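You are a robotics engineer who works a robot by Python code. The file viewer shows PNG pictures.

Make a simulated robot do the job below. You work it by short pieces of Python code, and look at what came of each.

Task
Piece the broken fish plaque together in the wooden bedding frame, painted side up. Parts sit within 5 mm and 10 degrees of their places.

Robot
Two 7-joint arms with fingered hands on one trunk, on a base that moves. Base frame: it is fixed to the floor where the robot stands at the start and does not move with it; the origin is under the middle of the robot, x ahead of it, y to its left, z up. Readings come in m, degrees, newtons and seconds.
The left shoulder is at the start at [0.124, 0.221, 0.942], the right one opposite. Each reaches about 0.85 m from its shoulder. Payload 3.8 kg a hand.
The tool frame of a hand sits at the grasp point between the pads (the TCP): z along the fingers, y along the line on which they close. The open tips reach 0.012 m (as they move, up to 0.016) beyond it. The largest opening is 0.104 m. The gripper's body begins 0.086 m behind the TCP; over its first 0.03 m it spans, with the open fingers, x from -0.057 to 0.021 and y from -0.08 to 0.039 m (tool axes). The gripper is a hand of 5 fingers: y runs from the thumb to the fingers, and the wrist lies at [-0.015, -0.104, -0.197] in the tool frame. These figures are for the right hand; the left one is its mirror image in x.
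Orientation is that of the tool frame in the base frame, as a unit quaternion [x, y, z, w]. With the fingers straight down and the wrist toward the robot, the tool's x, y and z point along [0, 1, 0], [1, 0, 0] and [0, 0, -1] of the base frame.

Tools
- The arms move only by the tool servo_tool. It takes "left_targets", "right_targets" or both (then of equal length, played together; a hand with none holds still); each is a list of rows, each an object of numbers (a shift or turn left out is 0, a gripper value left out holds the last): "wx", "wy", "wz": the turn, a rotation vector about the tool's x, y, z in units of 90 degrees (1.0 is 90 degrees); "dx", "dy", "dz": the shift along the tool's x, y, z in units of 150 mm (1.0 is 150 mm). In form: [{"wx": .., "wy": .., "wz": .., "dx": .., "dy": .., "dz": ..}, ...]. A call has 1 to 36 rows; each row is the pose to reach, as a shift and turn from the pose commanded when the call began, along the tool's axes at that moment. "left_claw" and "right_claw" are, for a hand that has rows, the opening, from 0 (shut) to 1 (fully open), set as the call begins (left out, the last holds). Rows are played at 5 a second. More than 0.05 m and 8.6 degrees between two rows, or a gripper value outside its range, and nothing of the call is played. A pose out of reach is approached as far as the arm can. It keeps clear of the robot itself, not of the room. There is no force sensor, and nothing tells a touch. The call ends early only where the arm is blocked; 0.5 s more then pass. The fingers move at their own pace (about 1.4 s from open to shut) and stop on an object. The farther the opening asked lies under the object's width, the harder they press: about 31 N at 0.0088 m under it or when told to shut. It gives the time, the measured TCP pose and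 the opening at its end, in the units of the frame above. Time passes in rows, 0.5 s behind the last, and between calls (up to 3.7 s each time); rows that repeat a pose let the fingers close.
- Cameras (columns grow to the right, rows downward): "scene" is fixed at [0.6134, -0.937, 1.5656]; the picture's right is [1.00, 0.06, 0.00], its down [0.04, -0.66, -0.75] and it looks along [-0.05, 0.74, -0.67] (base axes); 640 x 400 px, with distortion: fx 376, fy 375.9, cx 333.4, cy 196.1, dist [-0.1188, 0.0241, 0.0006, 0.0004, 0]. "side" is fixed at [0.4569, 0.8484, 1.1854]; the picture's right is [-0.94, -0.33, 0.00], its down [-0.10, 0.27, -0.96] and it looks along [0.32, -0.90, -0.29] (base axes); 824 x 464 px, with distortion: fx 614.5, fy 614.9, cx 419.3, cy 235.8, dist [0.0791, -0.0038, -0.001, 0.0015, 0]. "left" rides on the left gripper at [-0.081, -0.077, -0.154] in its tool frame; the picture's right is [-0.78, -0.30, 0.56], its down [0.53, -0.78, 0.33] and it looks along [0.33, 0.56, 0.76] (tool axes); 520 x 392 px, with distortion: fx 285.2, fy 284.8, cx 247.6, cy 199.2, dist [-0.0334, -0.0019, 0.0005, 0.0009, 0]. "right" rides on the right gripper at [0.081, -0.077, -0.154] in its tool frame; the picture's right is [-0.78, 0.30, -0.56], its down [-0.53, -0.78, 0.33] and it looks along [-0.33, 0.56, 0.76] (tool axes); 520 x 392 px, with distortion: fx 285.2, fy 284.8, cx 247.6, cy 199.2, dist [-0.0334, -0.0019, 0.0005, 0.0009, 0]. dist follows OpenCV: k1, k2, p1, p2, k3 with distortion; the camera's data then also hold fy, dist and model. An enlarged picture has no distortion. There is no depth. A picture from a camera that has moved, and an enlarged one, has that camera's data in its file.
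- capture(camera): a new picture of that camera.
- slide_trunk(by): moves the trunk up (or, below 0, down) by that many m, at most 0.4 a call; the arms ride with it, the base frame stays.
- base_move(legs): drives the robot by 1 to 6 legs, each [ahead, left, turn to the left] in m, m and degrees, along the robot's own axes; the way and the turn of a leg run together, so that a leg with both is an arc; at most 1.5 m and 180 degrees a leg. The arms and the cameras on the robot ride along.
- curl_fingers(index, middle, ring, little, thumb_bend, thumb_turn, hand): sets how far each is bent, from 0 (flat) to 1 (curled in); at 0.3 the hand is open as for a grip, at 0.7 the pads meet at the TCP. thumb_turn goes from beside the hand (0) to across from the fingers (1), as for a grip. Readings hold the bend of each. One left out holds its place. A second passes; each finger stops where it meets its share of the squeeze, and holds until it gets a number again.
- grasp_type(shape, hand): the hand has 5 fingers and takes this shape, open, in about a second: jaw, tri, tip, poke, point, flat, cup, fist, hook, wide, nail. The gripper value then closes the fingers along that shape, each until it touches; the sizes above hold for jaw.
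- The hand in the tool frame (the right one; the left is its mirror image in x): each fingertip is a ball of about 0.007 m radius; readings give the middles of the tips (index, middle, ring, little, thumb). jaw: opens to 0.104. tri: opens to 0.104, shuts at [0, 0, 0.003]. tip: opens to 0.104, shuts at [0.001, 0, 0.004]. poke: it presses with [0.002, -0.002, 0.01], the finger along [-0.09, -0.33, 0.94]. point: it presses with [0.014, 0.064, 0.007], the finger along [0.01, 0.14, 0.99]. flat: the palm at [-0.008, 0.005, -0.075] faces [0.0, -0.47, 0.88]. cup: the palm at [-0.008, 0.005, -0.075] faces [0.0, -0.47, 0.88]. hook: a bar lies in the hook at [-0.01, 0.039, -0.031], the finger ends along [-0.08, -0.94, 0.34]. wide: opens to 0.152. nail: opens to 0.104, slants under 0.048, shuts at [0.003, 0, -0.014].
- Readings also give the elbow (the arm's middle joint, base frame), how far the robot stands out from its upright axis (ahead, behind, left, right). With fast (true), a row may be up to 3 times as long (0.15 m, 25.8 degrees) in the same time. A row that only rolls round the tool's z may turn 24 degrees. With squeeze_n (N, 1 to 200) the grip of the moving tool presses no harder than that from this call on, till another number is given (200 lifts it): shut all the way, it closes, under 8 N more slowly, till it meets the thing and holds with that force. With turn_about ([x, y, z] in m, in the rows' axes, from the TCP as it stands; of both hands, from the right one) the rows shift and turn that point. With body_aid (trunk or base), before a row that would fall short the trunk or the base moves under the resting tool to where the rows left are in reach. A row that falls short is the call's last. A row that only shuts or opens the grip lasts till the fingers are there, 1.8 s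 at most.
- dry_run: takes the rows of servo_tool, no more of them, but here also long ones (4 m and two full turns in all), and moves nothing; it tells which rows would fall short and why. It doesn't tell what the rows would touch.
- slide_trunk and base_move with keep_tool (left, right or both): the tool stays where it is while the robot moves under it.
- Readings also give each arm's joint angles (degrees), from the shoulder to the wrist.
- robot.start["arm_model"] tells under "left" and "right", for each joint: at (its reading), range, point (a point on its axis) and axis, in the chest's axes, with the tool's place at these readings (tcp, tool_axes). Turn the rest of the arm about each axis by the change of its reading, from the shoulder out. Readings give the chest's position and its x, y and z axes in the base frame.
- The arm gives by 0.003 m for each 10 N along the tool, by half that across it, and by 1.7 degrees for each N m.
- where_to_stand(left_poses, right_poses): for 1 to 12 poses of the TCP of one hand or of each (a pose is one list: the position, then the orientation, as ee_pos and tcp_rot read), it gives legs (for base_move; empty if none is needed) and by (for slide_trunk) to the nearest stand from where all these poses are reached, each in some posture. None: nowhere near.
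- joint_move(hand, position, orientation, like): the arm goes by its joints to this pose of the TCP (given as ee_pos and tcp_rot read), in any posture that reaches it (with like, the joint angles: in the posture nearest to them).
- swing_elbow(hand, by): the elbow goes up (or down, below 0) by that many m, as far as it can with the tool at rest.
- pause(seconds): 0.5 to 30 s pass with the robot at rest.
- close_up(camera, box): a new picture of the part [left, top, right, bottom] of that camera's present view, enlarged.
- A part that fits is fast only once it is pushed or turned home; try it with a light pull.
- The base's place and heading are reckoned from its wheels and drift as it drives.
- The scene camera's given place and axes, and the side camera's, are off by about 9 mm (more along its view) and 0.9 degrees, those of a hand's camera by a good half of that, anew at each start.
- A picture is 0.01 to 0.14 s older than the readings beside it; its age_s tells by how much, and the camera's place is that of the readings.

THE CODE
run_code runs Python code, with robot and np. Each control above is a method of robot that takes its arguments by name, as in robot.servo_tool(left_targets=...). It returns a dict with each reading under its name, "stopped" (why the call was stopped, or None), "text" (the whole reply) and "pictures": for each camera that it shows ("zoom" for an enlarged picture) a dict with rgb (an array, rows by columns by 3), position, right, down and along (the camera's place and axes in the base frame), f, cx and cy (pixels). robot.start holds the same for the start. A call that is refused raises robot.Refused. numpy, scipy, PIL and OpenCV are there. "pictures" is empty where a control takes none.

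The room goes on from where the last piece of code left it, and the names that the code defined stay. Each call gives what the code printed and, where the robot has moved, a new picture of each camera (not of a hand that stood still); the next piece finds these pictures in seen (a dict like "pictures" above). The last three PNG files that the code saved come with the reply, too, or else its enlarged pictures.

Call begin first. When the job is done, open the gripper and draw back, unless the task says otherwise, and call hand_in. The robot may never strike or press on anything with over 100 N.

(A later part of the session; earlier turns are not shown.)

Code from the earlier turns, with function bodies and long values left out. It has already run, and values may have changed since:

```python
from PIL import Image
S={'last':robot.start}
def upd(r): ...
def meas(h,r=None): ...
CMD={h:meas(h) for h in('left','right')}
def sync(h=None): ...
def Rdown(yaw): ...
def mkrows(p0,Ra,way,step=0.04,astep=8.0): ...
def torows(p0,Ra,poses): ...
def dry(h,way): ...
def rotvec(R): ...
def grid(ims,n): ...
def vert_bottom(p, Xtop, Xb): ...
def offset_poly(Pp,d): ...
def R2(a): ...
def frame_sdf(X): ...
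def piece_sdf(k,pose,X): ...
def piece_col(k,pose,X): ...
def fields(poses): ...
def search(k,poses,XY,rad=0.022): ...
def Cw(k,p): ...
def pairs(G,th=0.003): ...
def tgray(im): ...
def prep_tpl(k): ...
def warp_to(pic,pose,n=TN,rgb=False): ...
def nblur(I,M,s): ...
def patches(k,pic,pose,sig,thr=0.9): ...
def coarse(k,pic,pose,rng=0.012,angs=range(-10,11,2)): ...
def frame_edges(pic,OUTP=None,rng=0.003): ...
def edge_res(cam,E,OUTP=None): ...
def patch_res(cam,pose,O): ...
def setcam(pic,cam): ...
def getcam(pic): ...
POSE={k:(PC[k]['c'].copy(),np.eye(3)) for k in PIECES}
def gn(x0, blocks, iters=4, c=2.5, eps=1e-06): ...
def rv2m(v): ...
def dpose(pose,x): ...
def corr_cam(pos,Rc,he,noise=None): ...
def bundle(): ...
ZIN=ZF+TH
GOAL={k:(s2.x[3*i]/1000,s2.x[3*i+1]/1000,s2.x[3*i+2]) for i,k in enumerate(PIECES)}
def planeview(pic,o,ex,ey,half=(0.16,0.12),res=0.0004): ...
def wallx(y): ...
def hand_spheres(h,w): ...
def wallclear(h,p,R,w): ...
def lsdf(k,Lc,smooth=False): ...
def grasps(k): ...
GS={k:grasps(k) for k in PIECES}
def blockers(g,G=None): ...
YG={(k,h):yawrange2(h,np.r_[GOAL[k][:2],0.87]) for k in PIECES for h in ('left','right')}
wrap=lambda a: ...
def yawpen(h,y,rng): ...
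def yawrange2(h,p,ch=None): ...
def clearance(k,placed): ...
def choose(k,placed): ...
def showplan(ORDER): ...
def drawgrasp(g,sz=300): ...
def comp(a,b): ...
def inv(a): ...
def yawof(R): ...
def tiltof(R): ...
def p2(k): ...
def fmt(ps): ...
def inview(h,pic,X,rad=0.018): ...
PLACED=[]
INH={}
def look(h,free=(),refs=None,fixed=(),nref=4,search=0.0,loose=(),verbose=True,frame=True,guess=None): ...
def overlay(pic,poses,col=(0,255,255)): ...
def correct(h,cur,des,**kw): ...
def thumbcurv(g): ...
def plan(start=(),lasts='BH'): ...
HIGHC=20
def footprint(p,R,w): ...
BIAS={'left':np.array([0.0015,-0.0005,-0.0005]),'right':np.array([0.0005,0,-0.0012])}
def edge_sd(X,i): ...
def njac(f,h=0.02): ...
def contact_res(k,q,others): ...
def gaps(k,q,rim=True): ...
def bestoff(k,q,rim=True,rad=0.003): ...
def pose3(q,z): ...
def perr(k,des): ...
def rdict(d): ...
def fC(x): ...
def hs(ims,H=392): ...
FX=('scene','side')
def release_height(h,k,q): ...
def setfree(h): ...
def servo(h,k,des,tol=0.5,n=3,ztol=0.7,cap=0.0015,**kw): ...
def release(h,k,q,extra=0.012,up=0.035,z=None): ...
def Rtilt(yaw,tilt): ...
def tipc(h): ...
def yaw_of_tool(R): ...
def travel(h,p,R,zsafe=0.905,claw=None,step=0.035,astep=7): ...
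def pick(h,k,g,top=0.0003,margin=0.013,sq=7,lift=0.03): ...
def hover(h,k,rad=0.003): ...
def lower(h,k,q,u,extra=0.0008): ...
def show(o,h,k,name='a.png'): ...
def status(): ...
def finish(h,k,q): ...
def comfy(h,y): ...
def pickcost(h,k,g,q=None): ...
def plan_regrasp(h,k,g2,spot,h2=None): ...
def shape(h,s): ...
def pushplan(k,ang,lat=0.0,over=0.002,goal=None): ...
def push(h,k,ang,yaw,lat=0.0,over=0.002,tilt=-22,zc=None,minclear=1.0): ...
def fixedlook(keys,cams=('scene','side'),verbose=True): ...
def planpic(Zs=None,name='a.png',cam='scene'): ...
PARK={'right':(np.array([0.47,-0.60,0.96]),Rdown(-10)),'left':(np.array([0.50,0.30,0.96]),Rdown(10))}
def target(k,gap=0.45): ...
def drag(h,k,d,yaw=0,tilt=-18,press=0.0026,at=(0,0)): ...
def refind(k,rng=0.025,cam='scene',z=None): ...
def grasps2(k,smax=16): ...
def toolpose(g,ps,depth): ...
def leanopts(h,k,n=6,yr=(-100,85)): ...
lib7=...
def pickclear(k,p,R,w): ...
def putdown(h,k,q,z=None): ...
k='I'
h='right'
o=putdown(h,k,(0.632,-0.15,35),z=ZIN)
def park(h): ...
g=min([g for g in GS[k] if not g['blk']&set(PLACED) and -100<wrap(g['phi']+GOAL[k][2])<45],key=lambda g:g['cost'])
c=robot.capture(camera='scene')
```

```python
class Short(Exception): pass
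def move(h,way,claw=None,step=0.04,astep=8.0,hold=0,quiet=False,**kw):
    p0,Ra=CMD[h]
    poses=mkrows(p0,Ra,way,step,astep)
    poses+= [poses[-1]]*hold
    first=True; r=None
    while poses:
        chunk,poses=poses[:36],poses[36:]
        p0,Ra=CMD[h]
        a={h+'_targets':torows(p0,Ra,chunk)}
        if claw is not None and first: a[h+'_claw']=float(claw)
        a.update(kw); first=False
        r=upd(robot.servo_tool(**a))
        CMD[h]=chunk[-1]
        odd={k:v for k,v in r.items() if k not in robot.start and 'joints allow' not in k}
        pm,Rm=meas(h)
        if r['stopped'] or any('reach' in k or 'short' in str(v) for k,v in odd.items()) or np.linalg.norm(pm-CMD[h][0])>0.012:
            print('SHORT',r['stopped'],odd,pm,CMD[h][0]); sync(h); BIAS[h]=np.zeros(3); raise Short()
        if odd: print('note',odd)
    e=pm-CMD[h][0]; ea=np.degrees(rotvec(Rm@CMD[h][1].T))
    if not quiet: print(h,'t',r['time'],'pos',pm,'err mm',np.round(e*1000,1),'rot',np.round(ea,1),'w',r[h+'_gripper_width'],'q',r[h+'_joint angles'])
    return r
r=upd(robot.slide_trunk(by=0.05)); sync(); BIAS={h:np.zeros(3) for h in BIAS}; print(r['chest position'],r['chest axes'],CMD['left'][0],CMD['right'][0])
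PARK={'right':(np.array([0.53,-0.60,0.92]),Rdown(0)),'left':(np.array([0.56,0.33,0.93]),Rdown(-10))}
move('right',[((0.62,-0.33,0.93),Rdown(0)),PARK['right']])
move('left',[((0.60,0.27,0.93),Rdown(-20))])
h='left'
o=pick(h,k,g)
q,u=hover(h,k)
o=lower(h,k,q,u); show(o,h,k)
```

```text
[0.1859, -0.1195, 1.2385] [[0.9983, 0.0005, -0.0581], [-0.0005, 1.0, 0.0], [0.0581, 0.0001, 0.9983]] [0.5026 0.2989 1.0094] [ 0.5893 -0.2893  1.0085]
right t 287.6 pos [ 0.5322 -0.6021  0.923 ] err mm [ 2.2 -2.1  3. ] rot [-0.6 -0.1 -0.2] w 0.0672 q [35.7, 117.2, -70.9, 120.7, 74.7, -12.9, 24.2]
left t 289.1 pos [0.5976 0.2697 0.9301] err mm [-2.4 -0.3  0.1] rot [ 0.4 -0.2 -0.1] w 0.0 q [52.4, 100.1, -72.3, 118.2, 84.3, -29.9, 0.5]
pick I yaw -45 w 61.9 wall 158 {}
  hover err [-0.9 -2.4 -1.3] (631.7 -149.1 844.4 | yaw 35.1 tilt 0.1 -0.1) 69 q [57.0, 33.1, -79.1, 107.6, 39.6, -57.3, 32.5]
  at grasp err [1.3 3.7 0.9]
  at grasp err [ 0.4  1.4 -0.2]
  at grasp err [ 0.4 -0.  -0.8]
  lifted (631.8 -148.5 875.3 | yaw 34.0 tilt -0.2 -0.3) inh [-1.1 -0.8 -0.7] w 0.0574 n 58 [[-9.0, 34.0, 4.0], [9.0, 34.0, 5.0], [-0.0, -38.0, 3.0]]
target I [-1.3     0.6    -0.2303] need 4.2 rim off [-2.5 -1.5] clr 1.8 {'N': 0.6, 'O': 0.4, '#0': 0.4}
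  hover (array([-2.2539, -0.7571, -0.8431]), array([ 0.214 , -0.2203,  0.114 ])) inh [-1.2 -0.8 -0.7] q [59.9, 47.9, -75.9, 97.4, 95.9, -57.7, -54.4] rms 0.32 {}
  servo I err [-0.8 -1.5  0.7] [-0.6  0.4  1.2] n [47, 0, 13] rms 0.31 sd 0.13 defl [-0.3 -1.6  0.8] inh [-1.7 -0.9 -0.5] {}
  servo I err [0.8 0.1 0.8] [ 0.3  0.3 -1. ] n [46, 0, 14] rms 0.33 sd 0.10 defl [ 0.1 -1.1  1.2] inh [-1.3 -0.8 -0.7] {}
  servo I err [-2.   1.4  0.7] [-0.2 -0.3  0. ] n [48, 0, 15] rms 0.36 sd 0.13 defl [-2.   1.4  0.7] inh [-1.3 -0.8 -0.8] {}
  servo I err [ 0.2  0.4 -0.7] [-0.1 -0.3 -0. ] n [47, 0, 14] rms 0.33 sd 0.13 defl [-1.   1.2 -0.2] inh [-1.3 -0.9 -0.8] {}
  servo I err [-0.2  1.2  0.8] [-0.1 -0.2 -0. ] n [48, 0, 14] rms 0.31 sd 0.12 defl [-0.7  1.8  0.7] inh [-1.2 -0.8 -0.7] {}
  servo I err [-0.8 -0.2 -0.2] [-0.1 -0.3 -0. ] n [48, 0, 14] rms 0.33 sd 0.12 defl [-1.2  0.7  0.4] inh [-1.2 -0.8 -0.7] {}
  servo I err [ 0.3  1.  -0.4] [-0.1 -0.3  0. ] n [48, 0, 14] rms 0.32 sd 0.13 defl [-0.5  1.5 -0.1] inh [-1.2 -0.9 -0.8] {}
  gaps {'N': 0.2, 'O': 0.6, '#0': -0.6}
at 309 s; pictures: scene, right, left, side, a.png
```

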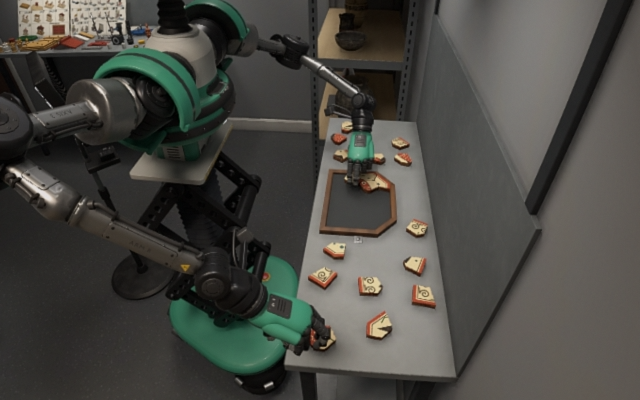

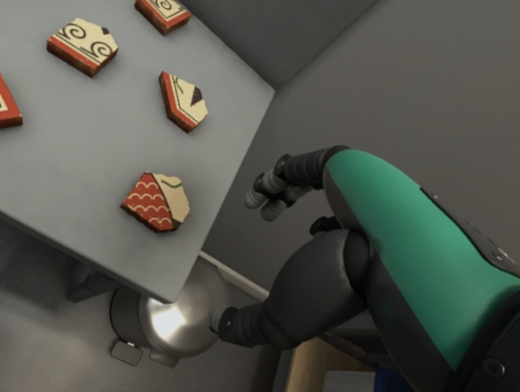

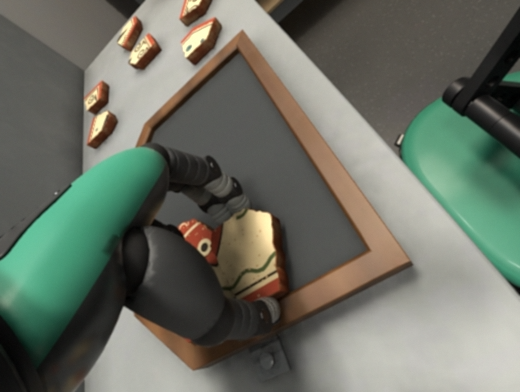

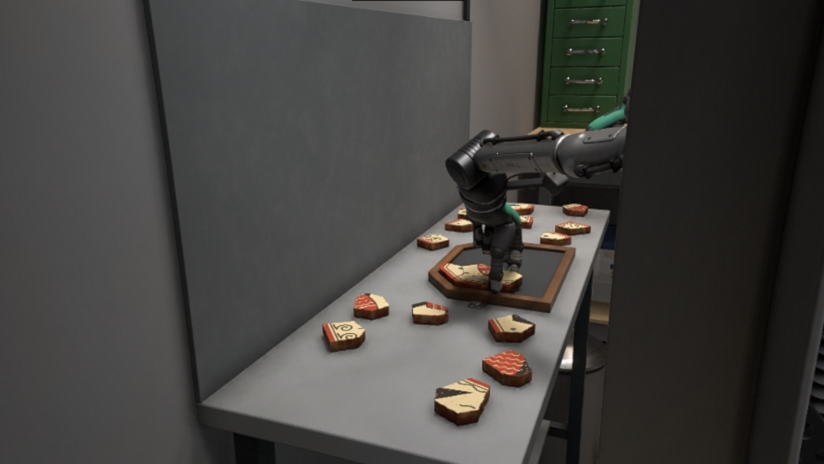

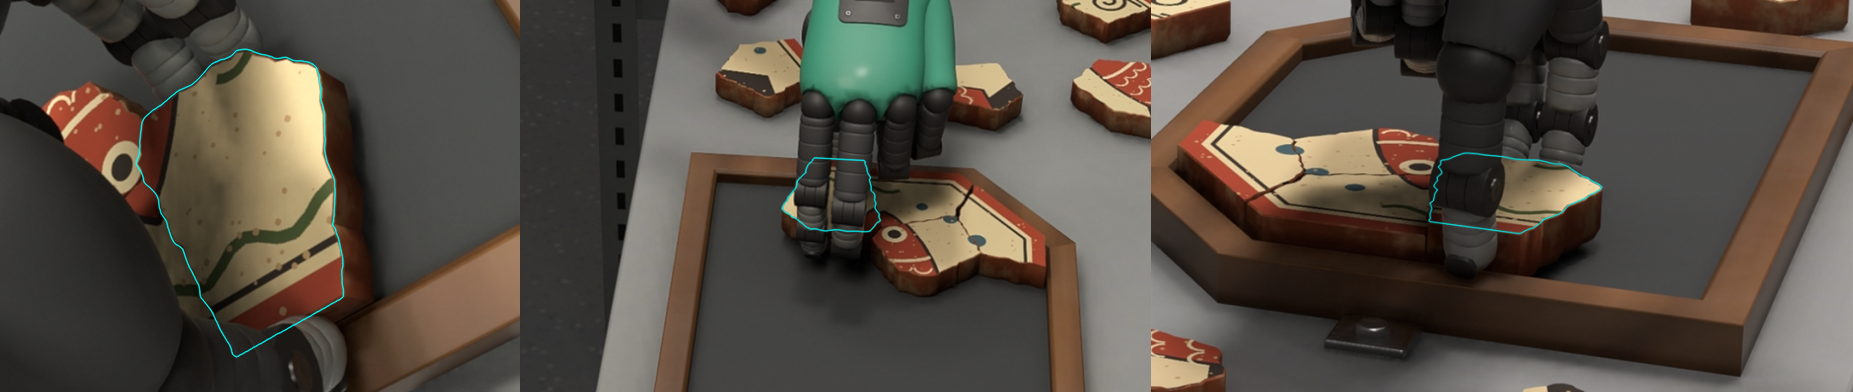

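```python
o=finish(h,k,q); print(S['last']['left_elbow'],S['last']['right_elbow'])
k='P'
def options(h,k,n=8,gs=None):
    out=[]
    for g in (gs or GS[k]):
        if 'blk' not in g: g['blk'],g['rim']=blockers(g)
        yg=wrap(g['phi']+GOAL[k][2]); p,R=toolpose(g,POSE[k],0.003)
        out.append((g['cost']+comfy(h,yg)+min(pickcost(h,k,g),20)+(HIGHC if g['blk']&set(PLACED) else 0)+(0 if YG[k,h][0]<=yg<=YG[k,h][1] else 500),g,wallclear(h,p,R,g['w']+0.012)))
    out.sort(key=lambda t:t[0]); seen_=[]; res=[]
    for c,g,wc in out:
        if any(abs(wrap(g['phi']-s))<6 for s in seen_): continue
        seen_.append(g['phi']); res.append(g)
        print(' ',len(res)-1,h,k,'tot',int(c),'pick',int(wrap(g['phi']+p2(k)[2])),'place',int(wrap(g['phi']+GOAL[k][2])),'s',round(g['s']*1000),'cost',int(g['cost']),np.round(g['ang']),'cv %.1f'%g['cv'][2],'w',round(g['w']*1000),'wall',round(wc*1000),'HIGH '+''.join(g['blk']&set(PLACED)) if g['blk']&set(PLACED) else '')
        if len(res)>=n: break
    return res
op=options('left','P',5,grasps2('P',10))
```

```text
look left rms 0.57 camfix [-1.  -0.8 -0.3  0.1 -0.3 -0.4] sd [0.2  0.16 0.2 ] n {'leI': 48, 'leN': 14, 'leO': 38, 'le#0': 15, 'le#5': 0, 'scI': 15, 'siI': 53, 'wide': 37}
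   tcp-cmd [-1.  -1.1 -1.4] [ 0.14 -0.16  0.09] I(628.9 -21.4 844.3 | yaw -13.3 tilt -0.0 0.0) sd 0.07
  released I (array([0.4146, 0.9283, 0.1033]), array([-0.0218,  0.0032,  0.054 ]))
  gaps {'N': 0.1, 'O': 0.4, '#0': -0.6}
placed: N(-0.9 1.5 -0.2) R(-0.1 1.2 -0.1) O(-0.3 2.5 -0.3) I(-0.9 1.5 -0.2)
[0.4139, 0.3019, 1.1306] [0.1757, -0.6099, 1.3365]
  0 left P tot 25 pick 28 place -27 s -1 cost 24 [16.  5.  3.] cv -0.1 w 45 wall 4 
  1 left P tot 32 pick 16 place -39 s 5 cost 30 [ 4. -7. 12.] cv 0.9 w 49 wall 5 
  2 left P tot 40 pick 36 place -19 s -8 cost 38 [15. 15. -0.] cv -0.4 w 43 wall 4 
  3 left P tot 51 pick 8 place -47 s 5 cost 29 [-16.  -9.  12.] cv 0.7 w 51 wall 4 HIGH I
  4 left P tot 56 pick 80 place 24 s 3 cost 14 [ 3. -9.  1.] cv 0.2 w 52 wall -27 HIGH O
at 312 s; pictures: scene, left, side, a.png
```

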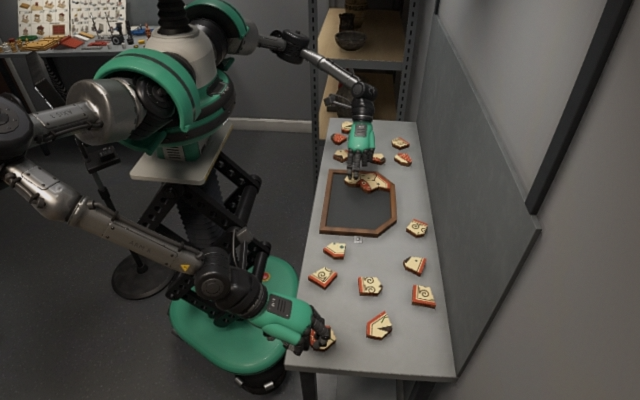

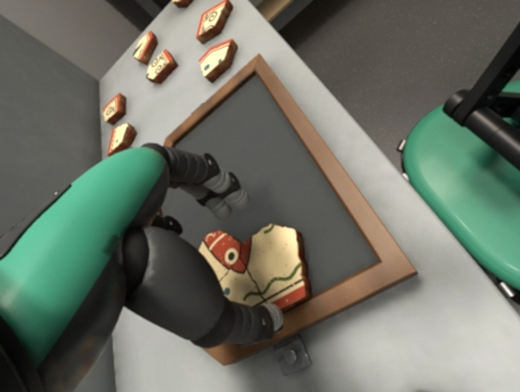

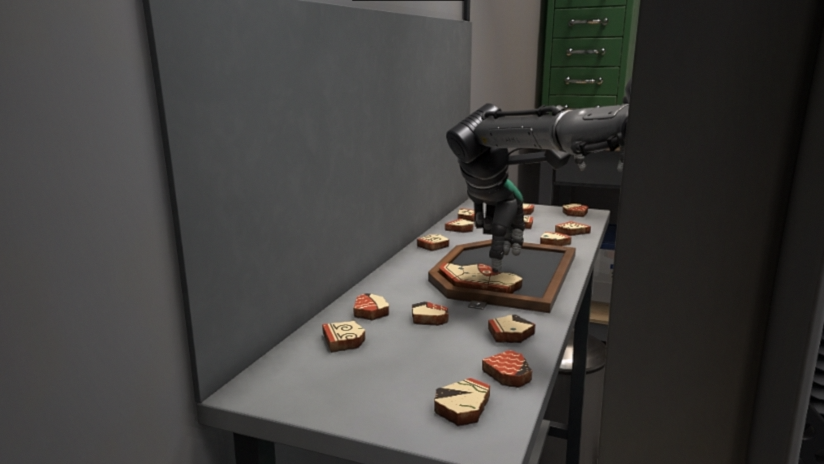

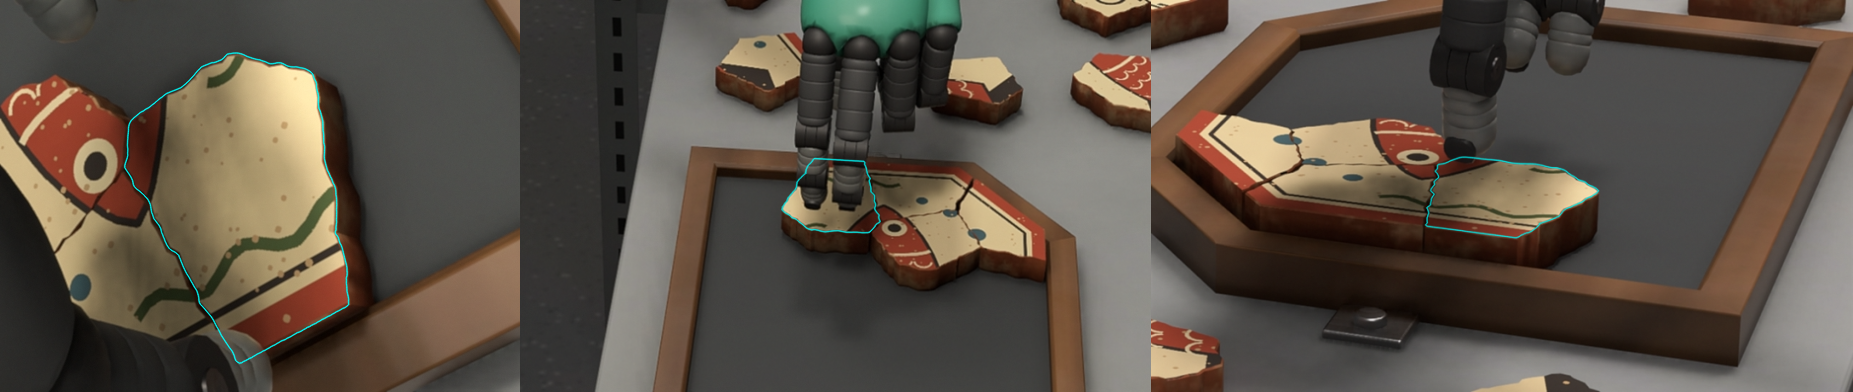

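```python
lib7=lib7.replace("pc,Rc=correct(h,o['tcp'],(p,R)); move(h,[(pc+[0,0,0.02],Rc),(pc,Rc,0.007)],hold=2,quiet=True)",
"""pc,Rc=correct(h,o['tcp'],(p+[-max(0,0.007-wc),0,0.015],R)); move(h,[(pc+[0,0,0.01],Rc),(pc,Rc,0.007)],hold=2,quiet=True)
    o=look(h,loose=[k],nref=2,verbose=False); p,R=want(); print('  above err',np.round((o['tcp'][0]-p)*1000,1)); BIAS[h]=0.7*BIAS[h]+0.3*(o['tcp'][0]-CMD[h][0])
    pc,Rc=correct(h,o['tcp'],(p,R)); move(h,[(pc+[0,0,0.012],Rc),(pc,Rc,0.005)],hold=2,quiet=True)"""); 
_pcl=pickclear; exec(lib7); pickclear=_pcl
h='left'; k='P'; g=op[0]
o=pick(h,k,g,top=-0.0005,margin=0.011)
q,u=hover(h,k)
o=lower(h,k,q,u); show(o,h,k)
```

```text
pick P yaw 28 w 44.7 wall 5 {}
  hover err [0.8 1.7 0.3] (794.5 107.6 836.2 | yaw -0.1 tilt -0.0 -0.0) 71 q [60.2, 40.5, -72.3, 85.3, 29.3, -73.0, 78.0]
  above err [-3.  -0.7 15.2]
  at grasp err [ 0.1 -0.2  0.1]
  lifted (793.2 107.7 866.4 | yaw 0.9 tilt -0.1 0.1) inh [ 1.6 -2.1 -0.5] w 0.0385 n 56 [[-8.0, 23.0, 3.0], [9.0, 27.0, 4.0], [0.0, -29.0, 3.0]]
target P [ 0.      0.4    -0.1097] need 0.0  off [-2. -2.] clr 2.8 {'O': 0.4, 'I': 1.0}
  hover (array([-0.5019, -1.1397, -1.7035]), array([ 0.3516,  0.1425, -0.2884])) inh [ 1.7 -2.  -0.5] q [56.7, 42.5, -81.6, 114.6, 30.5, -60.1, 51.2] rms 0.36 {}
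  servo P err [ 0.2 -0.1  0.1] [-0.1  0.1  0.2] n [64, 58, 65] rms 0.32 sd 0.05 defl [ 0.1 -0.1  0.1] inh [ 1.7 -2.  -0.5] {}
  servo P err [-0.5  0.   0.3] [-0.1  0.1  0.2] n [64, 59, 65] rms 0.25 sd 0.05 defl [-0.5  0.   0.2] inh [ 1.7 -2.  -0.5] {}
  servo P err [-0.2 -0.9  0.8] [-0.1  0.1  0.2] n [64, 60, 65] rms 0.24 sd 0.05 defl [-0.4 -0.8  0.9] inh [ 1.7 -2.  -0.6] {}
  servo P err [-0.1  0.6  0.1] [-0.6 -0.3 -2.2] n [64, 58, 64] rms 0.24 sd 0.05 defl [-0.6 -0.6  1.1] inh [ 2.2 -2.2 -0.2] {}
  servo P err [ 0.3 -0.3  0.2] [-0.3  0.1  1.2] n [64, 60, 65] rms 0.20 sd 0.05 defl [-0.3 -0.4  1.1] inh [ 1.9 -1.9 -0.2] {}
  gaps {'O': 0.4, 'I': 1.2}
at 332 s; pictures: scene, left, side, a.png
```

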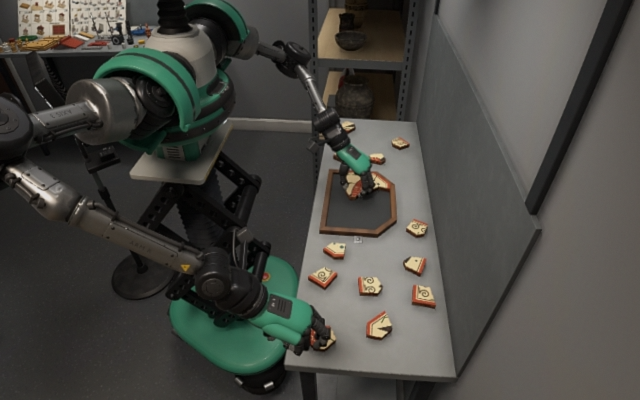

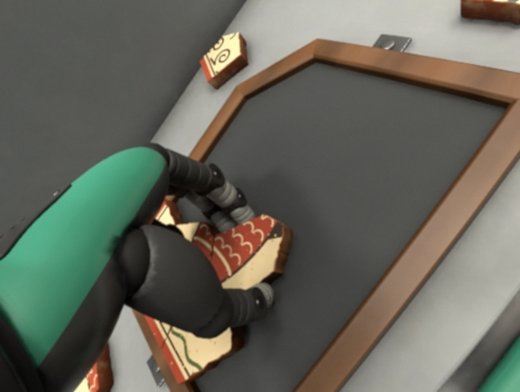

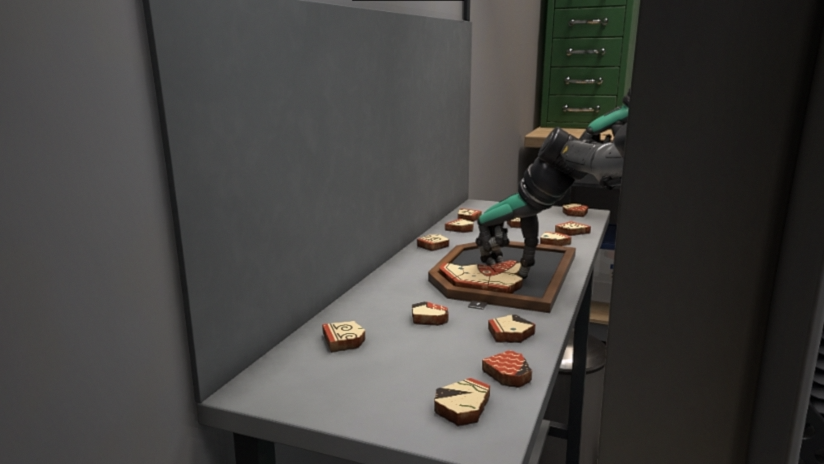

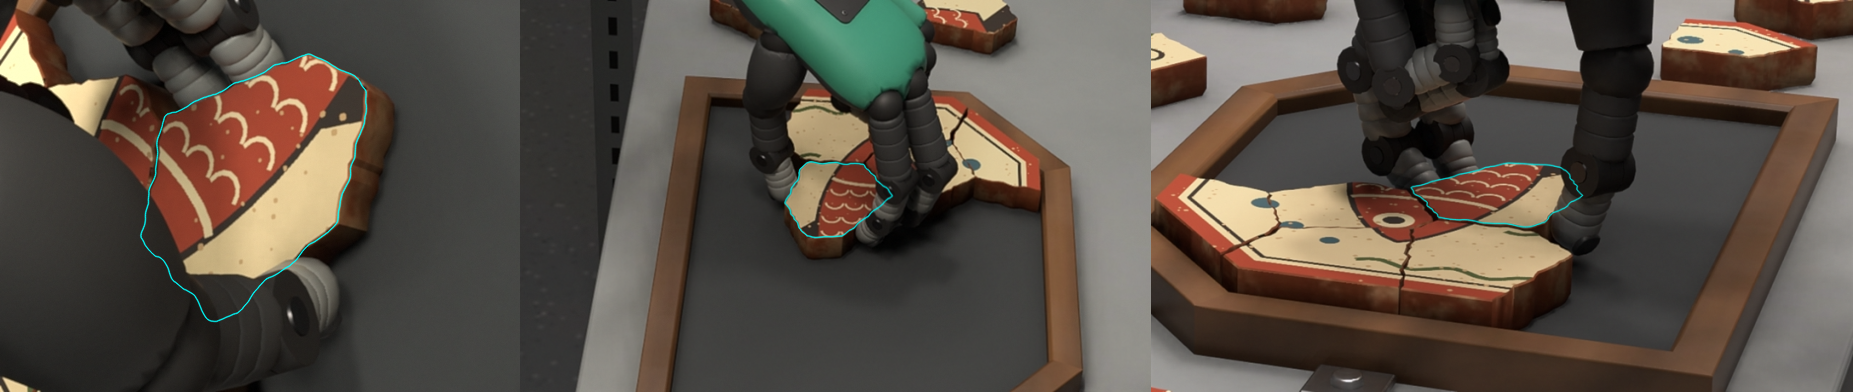

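```python
def release(h,k,q,extra=0.010,up=0.035,z=None):
    w=S['last'][h+'_gripper_width']
    move(h,[CMD[h]],claw=(w+extra)/0.104,hold=3,quiet=True)
    INH.pop(k,None); POSE[k]=pose3(p2(k),z or ZIN)
    move(h,[(CMD[h][0]+[0,0,up],CMD[h][1])],step=0.007,hold=2,quiet=True)
    o=look(h,free=[k],search=0.006,fixed=FX if z is None else (),verbose=False)
    print('  released',k,perr(k,pose3(q,z or ZIN)),'rms %.2f'%o['rms'],[o['cnt'].get((c,k)) for c in (h,'scene','side')])
    return o
o=finish(h,k,q)
opJ=options('left','J',5); opK=options('left','K',6)
Image.fromarray(grid([drawgrasp(g) for g in opJ+opK],6)).save('b.png')
```

```text
released P (array([ 0.0927, -0.3271,  0.0145]), array([-0.0305, -0.0075,  1.2176])) rms 0.32 [65, 63, 70]
  gaps {'O': 0.5, 'I': 1.0}
placed: N(-0.9 1.5 -0.2) R(-0.1 1.2 -0.1) O(-0.3 2.3 -0.3) I(-0.9 1.3 -0.1) P(0.1 0.1 1.1)
  0 left J tot 32 pick 32 place 2 s 1 cost 29 [ 2.  4. 18.] cv 0.7 w 57 wall 212 
  1 left J tot 38 pick 44 place 14 s -4 cost 35 [15. 15.  5.] cv -0.1 w 52 wall 214 
  2 left J tot 43 pick 24 place -5 s -4 cost 41 [ 1. -3. 26.] cv 0.6 w 57 wall 207 
  3 left J tot 47 pick -36 place -65 s -5 cost 26 [ 1.  5. 10.] cv -0.3 w 47 wall 213 HIGH O
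  4 left J tot 51 pick 52 place 22 s -5 cost 46 [24. 17.  5.] cv -0.2 w 53 wall 218 
  0 left K tot 46 pick 48 place -132 s 0 cost 18 [ -1.   1. -13.] cv 0.2 w 45 wall 243 
  1 left K tot 48 pick -148 place 31 s 1 cost 26 [ 4. -4. 17.] cv 0.1 w 46 wall 123 
  2 left K tot 55 pick -156 place 23 s -2 cost 33 [-1. -5. 25.] cv 0.1 w 46 wall 116 
  3 left K tot 55 pick -140 place 39 s -3 cost 33 [13.  5.  7.] cv -0.3 w 43 wall 135 
  4 left K tot 58 pick 144 place -36 s -1 cost 18 [ 7. -4. -1.] cv -0.5 w 52 wall 143 HIGH P
  5 left K tot 60 pick 40 place -140 s 0 cost 27 [ -9. -14.  -9.] cv 0.4 w 45 wall 238
at 335 s; pictures: scene, left, side, a.png, b.png
```

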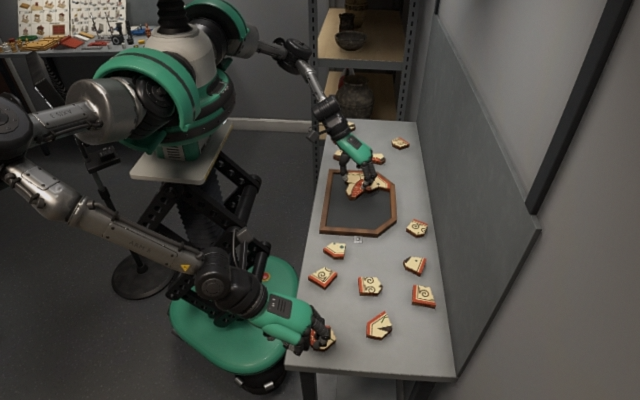

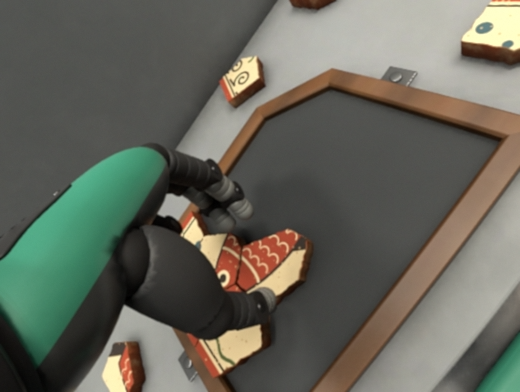

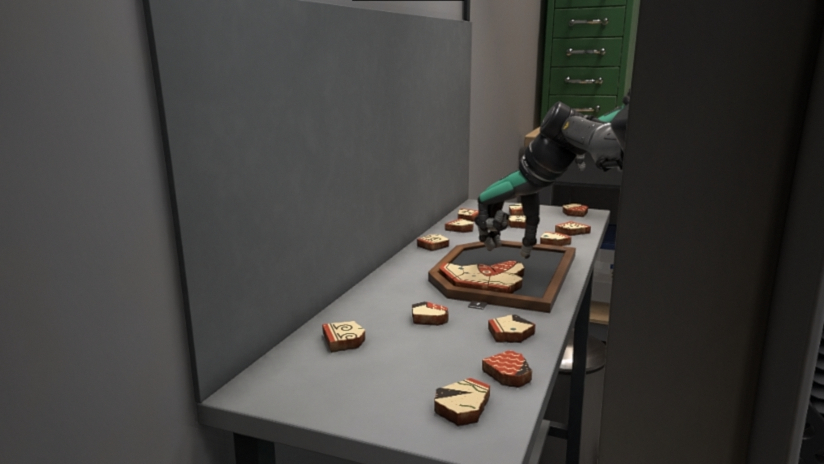

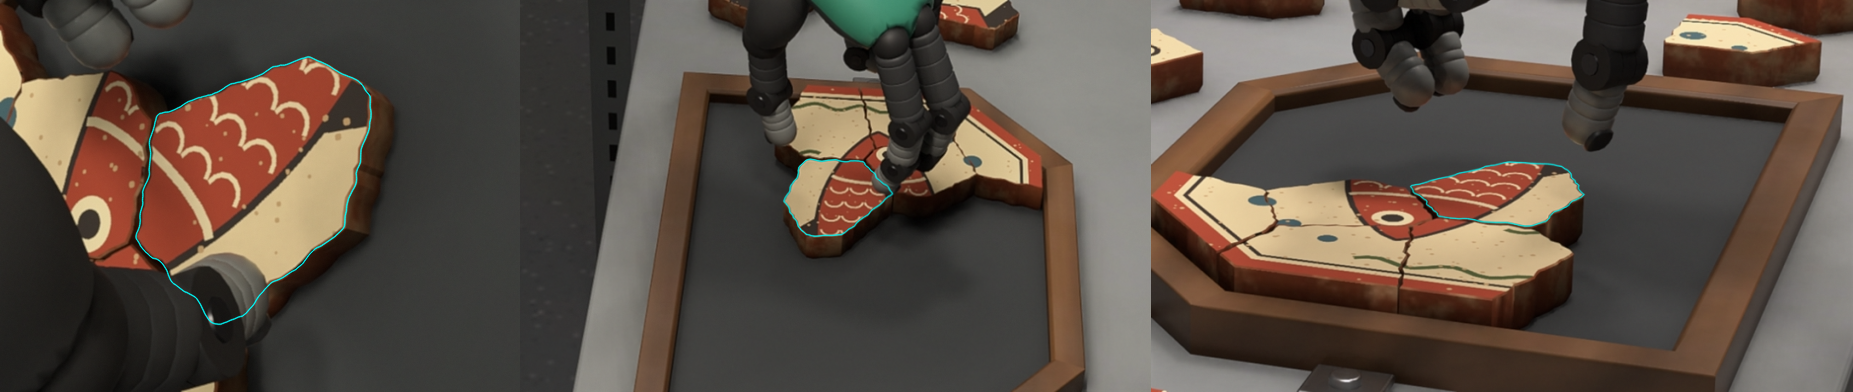

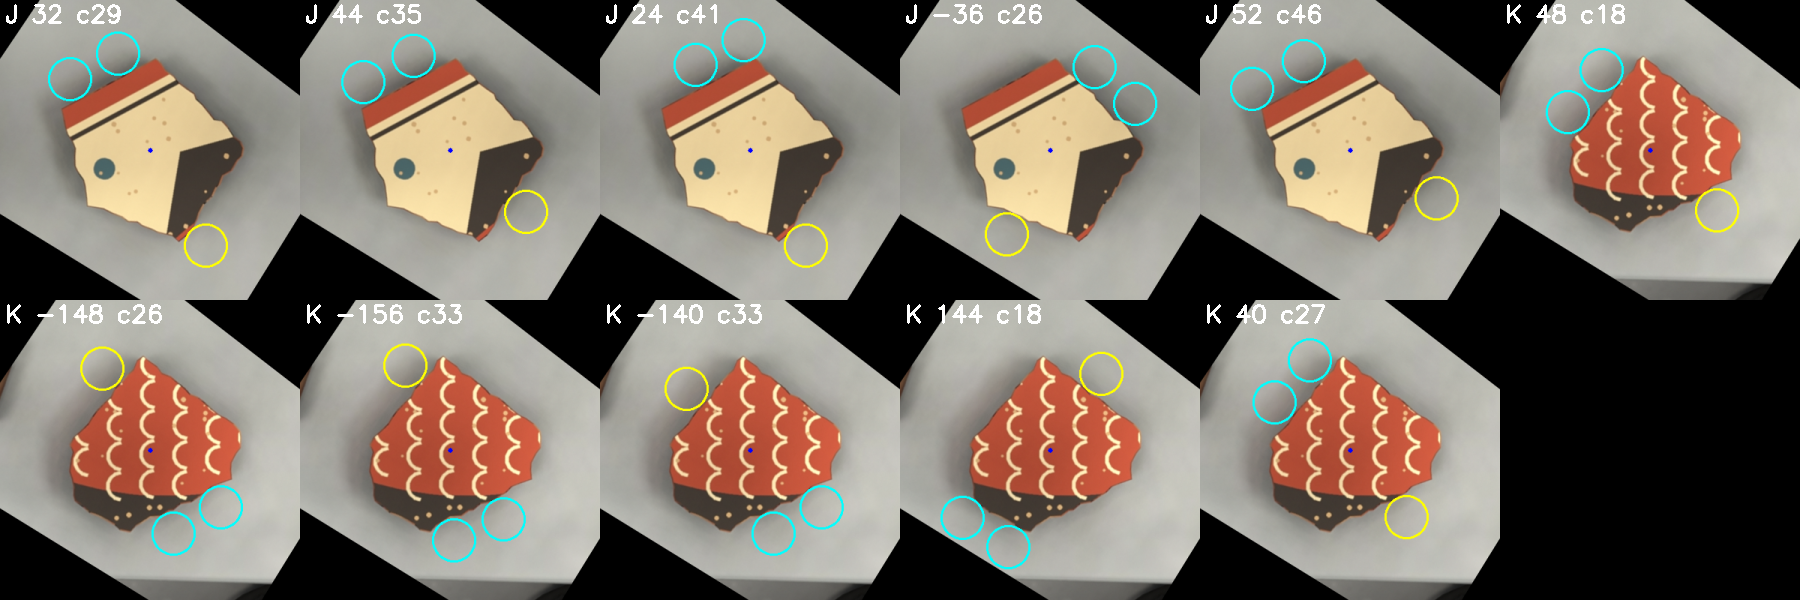

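```python
k='K'; g=opK[0]
p,R=toolpose(g,POSE[k],0.004); pg,Rg=toolpose(g,pose3(GOAL[k],ZIN),0.004)
print(dry(h,[(p+[0,0,0.07],R),(p,R),((0.62,0.05,0.905),Rdown(-40)),(pg+[0,0,0.06],Rg),(pg,Rg)])['text'][:300],wallclear(h,pg,Rg,0.06))
o=pick(h,k,g,top=-0.0005)
q,u=hover(h,k)
o=lower(h,k,q,u); show(o,h,k)
```

```text
every row is in reach
left fingertips at the last pose, as now bent (base frame): [[0.643, -0.124, 0.839], [0.655, -0.137, 0.839], [0.693, -0.12, 0.899], [0.702, -0.127, 0.905], [0.692, -0.084, 0.84]] 0.03616093876647491
pick K yaw 48 w 45.4 wall 243 {'L': -2}
  hover err [-0.6  1.8  2.3] (570.5 219.9 836.2 | yaw 0.0 tilt -0.0 -0.0) 83 q [44.4, 79.1, -74.0, 129.5, 25.2, -82.1, 110.5]
  above err [-0.9 -0.1 13.6]
  at grasp err [-0.5 -0.1  0.8]
  at grasp err [0.8 0.2 0.4]
  lifted (570.1 217.3 865.6 | yaw 1.7 tilt -1.6 -1.0) inh [-0.1 -2.5 -0.7] w 0.04 n 64 [[-9.0, 27.0, 5.0], [8.0, 25.0, 4.0], [0.0, -30.0, 4.0]]
target K [0.7    0.4    0.1212] need 0.0  off [ 1.5 -2.5] clr 2.8 {'O': 1.4, 'P': 0.4}
  hover (array([-1.0655, -1.3319, -2.5437]), array([-2.0372, -2.1873,  1.8874])) inh [-0.8 -2.7 -0.2] q [68.5, 14.6, -77.7, 57.3, 104.1, -83.9, -97.9] rms 0.28 {}
  servo K err [-0.1  0.9  1. ] [-0.4  0.2 -0.5] n [78, 32, 69] rms 0.27 sd 0.06 defl [-0.3  1.   1.2] inh [-0.6 -2.8 -0.1] {}
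  servo K err [ 0.7 -0.9  0.7] [ 0.8  0.3 -1.4] n [79, 29, 70] rms 0.25 sd 0.06 defl [0.1 0.2 1.3] inh [-0.1 -2.9 -0.3] {}
  servo K err [ 0.5  0.  -0.2] [ 0.   0.  -0.3] n [79, 32, 68] rms 0.26 sd 0.06 defl [ 0.5  0.  -0.4] inh [-0.1 -2.9 -0.5] {}
  servo K err [-0.5  0.4 -0.3] [-0.   0.1 -0.2] n [79, 32, 68] rms 0.26 sd 0.06 defl [-0.2  0.6 -0.3] inh [-0.  -2.8 -0.4] {}
  servo K err [-0.6  0.8 -0.1] [-0.2  0.4  0.9] n [78, 32, 68] rms 0.26 sd 0.06 defl [-0.6  0.9 -0.1] inh [-0.4 -2.9 -0.1] {}
  servo K err [-0.3 -0.3 -0.3] [0.  0.  0.9] n [78, 30, 68] rms 0.24 sd 0.06 defl [-0.6  0.1 -0.5] inh [-0.7 -3.  -0.2] {}
  gaps {'O': 2.0, 'P': 0.4}
at 358 s; pictures: scene, left, side, a.png
```

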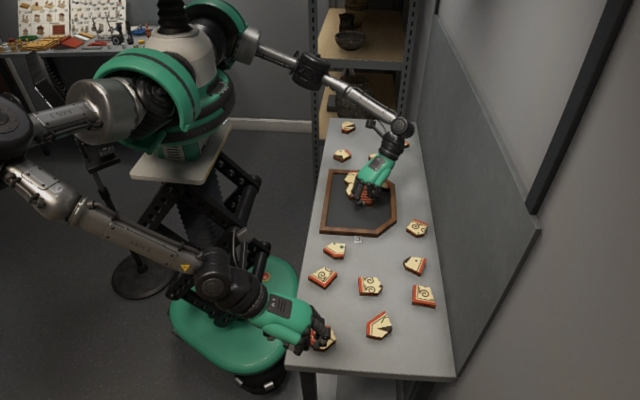

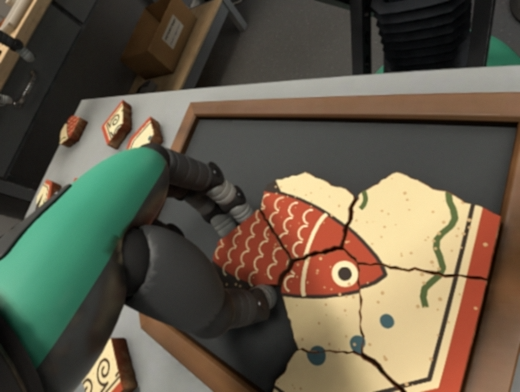

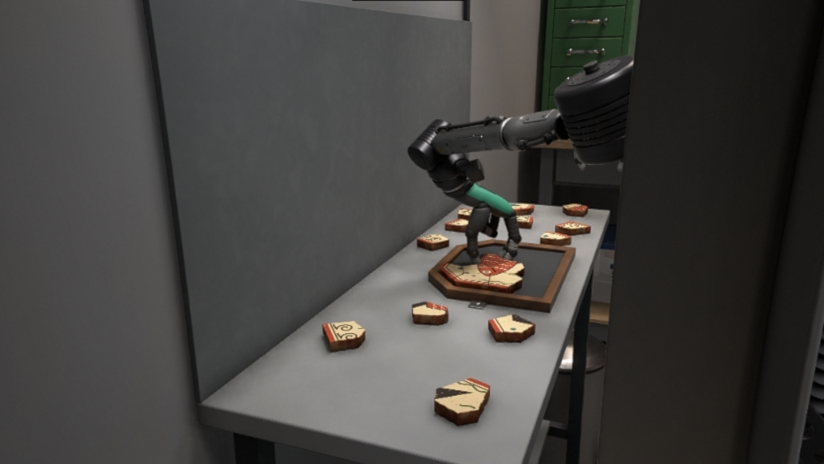

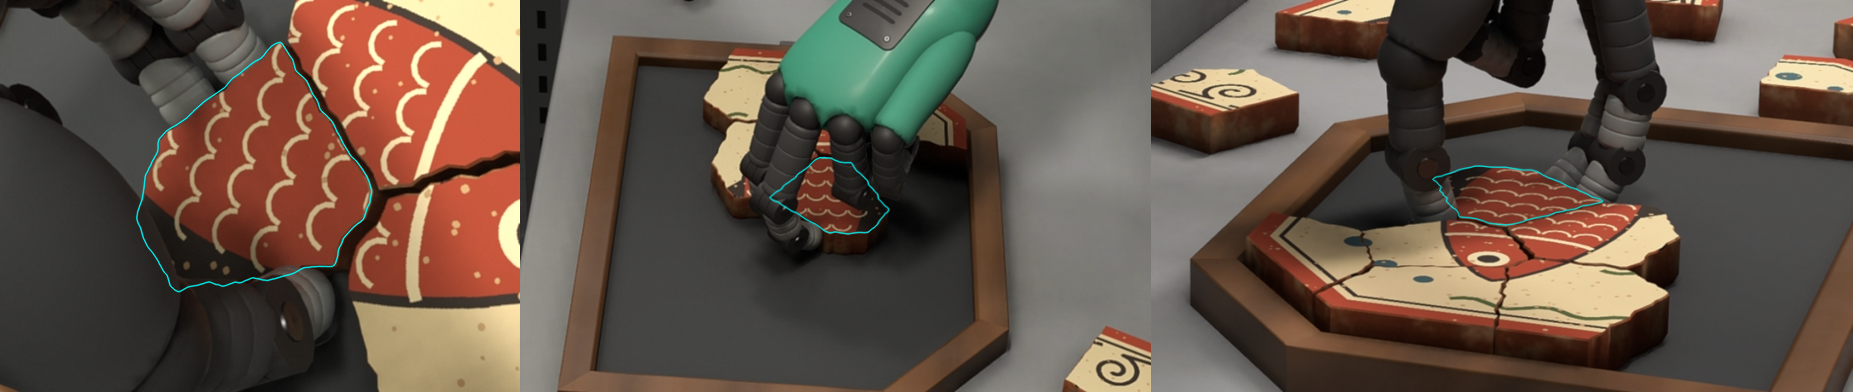

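```python
lib7=lib7.replace("    assert wc>0.003\n","    assert wc>0.003 and min(list(pickclear(k,p,R,wo).values())+[9])>=0\n"); exec(lib7); pickclear=_pcl
o=finish(h,k,q)
k='J'; opJ=options('left','J',4); g=opJ[0]
o=pick(h,k,g,top=0.0002)
q,u=hover(h,k)
show(S['look'],h,k,'b.png')
```

```text
released K (array([-0.2057, -0.6618,  0.0601]), array([0.0382, 0.0301, 0.3465])) rms 0.39 [74, 62, 82]
  gaps {'O': 2.3, 'P': 1.0}
placed: N(-0.9 1.5 -0.2) R(-0.1 1.3 -0.1) O(-0.3 2.4 -0.2) I(-0.9 1.4 -0.2) P(-0.1 0.4 0.7) K(0.5 -0.3 0.5)
  0 left J tot 44 pick 28 place -1 s 3 cost 22 [-2. -0.  8.] cv 0.9 w 58 wall 212 HIGH OK
  1 left J tot 47 pick -36 place -65 s -5 cost 26 [ 1.  5. 10.] cv -0.3 w 47 wall 213 HIGH O
  2 left J tot 52 pick 20 place -9 s 0 cost 30 [-6. -8.  7.] cv 1.4 w 59 wall 208 HIGH POK
  3 left J tot 54 pick 36 place 6 s 5 cost 31 [ 8.  2. 10.] cv 0.7 w 57 wall 216 HIGH OK
pick J yaw 28 w 57.6 wall 212 {}
  hover err [-0.8  0.5 -0.5] (589.8 115.2 836.2 | yaw -0.0 tilt 0.0 -0.0) 70 q [46.3, 66.6, -75.8, 130.7, 19.8, -83.5, 98.3]
  above err [ 1.1  0.1 15.3]
  at grasp err [-1.4  1.  -0.8]
  at grasp err [-0.5 -0.2 -0.5]
  lifted (586.3 112.3 868.4 | yaw -0.8 tilt 0.5 0.1) inh [-2.8 -0.6 -0.3] w 0.0521 n 65 [[-8.0, 32.0, 5.0], [8.0, 32.0, 4.0], [1.0, -36.0, 3.0]]
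target J [0.4    0.6    0.0045] need 12.4 O off [ 2.  -1.5] clr 0.9 {'R': 0.5, 'O': 1.8, 'K': 0.5, '#2': 0.5}
  hover (array([ 2.6141, -0.3052, -0.1878]), array([0.2537, 0.0956, 0.0979])) inh [-2.7 -0.6 -0.2] q [58.8, 28.7, -77.6, 96.6, 25.6, -73.1, 70.4] rms 0.26 {}
at 378 s; pictures: scene, left, side, a.png, b.png
```

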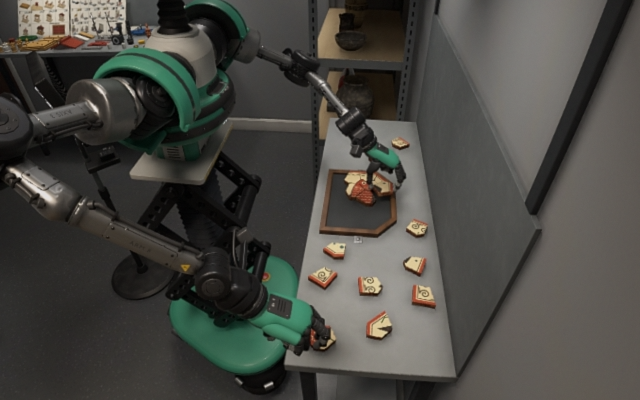

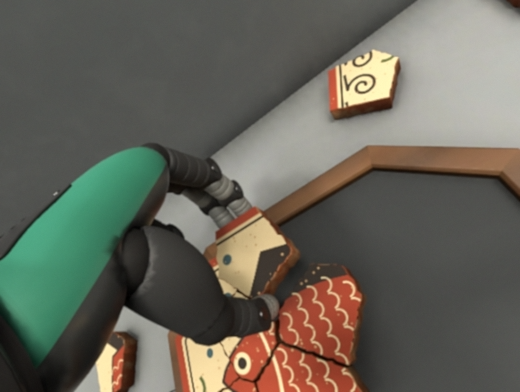

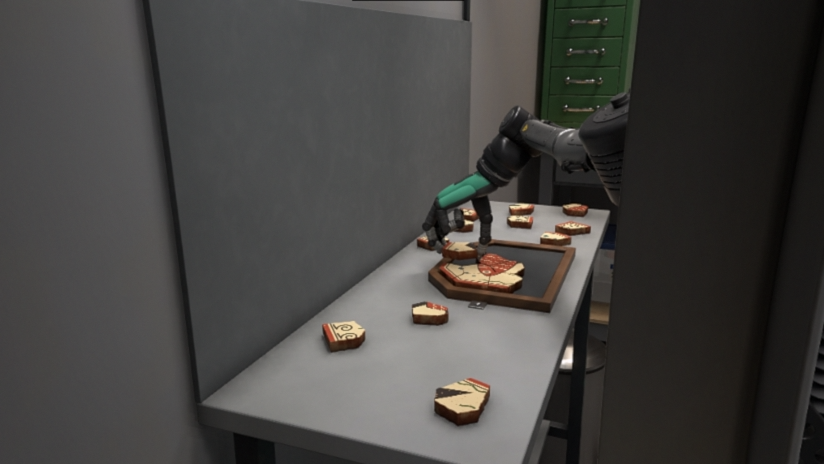

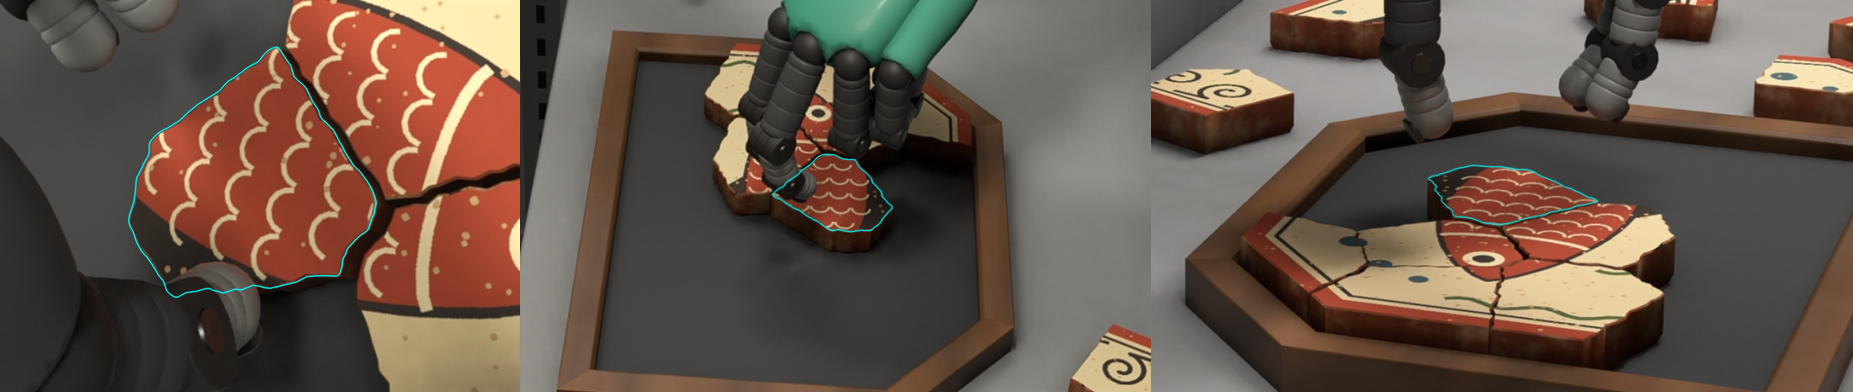

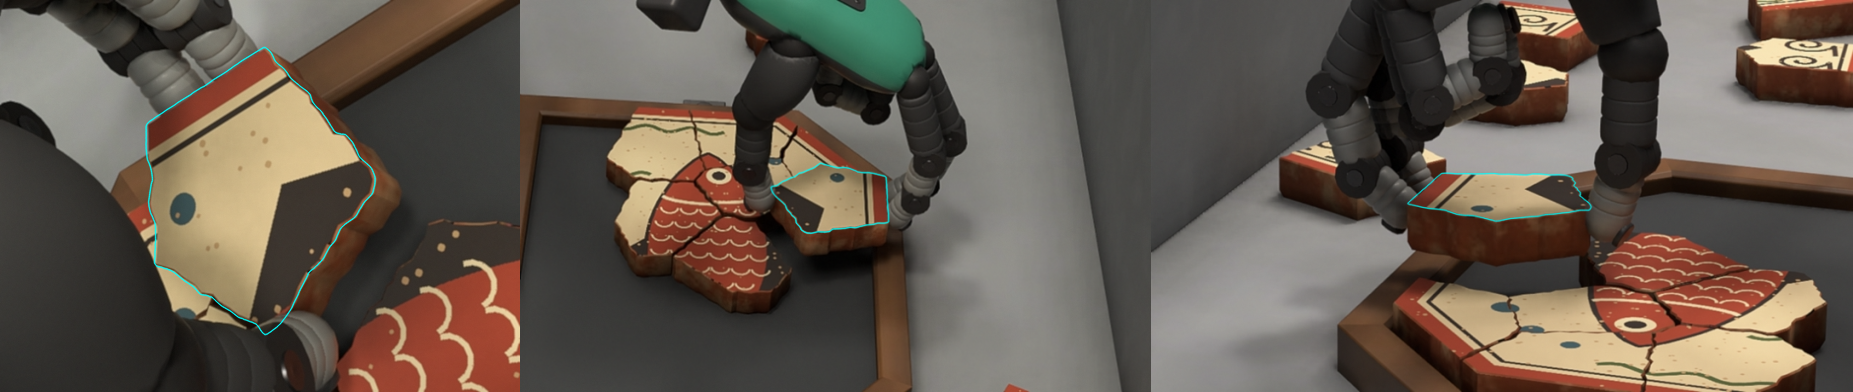

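```python
o=lower(h,k,q,u*0.6,extra=0.0005); show(o,h,k)
```

```text
servo J err [-0.8  0.9 -0.8] [-0.2  0.1 -0.3] n [70, 67, 68] rms 0.27 sd 0.06 defl [-0.8  0.9 -0.8] inh [-2.7 -0.5 -0.2] {}
  servo J err [-0.6  0.9 -0.3] [-0.2  0.1 -0.3] n [70, 67, 67] rms 0.32 sd 0.06 defl [-1.1  1.6 -1. ] inh [-2.7 -0.6 -0.2] {}
  servo J err [ 0.1 -0.2 -0.6] [-0.2  0.2  0.2] n [70, 65, 68] rms 0.63 sd 0.06 defl [ 0.1 -0.2 -0.5] inh [-2.7 -0.6 -0.2] {}
  servo J err [ 0.3 -0.4 -0.6] [-0.2  0.2  0.3] n [70, 66, 68] rms 0.91 sd 0.06 defl [ 0.3 -0.4 -0.9] inh [-2.8 -0.6 -0.2] {}
  gaps {'R': 0.7, 'O': 2.2, 'K': 0.6, '#2': 0.1}
at 381 s; pictures: scene, left, side, a.png
```

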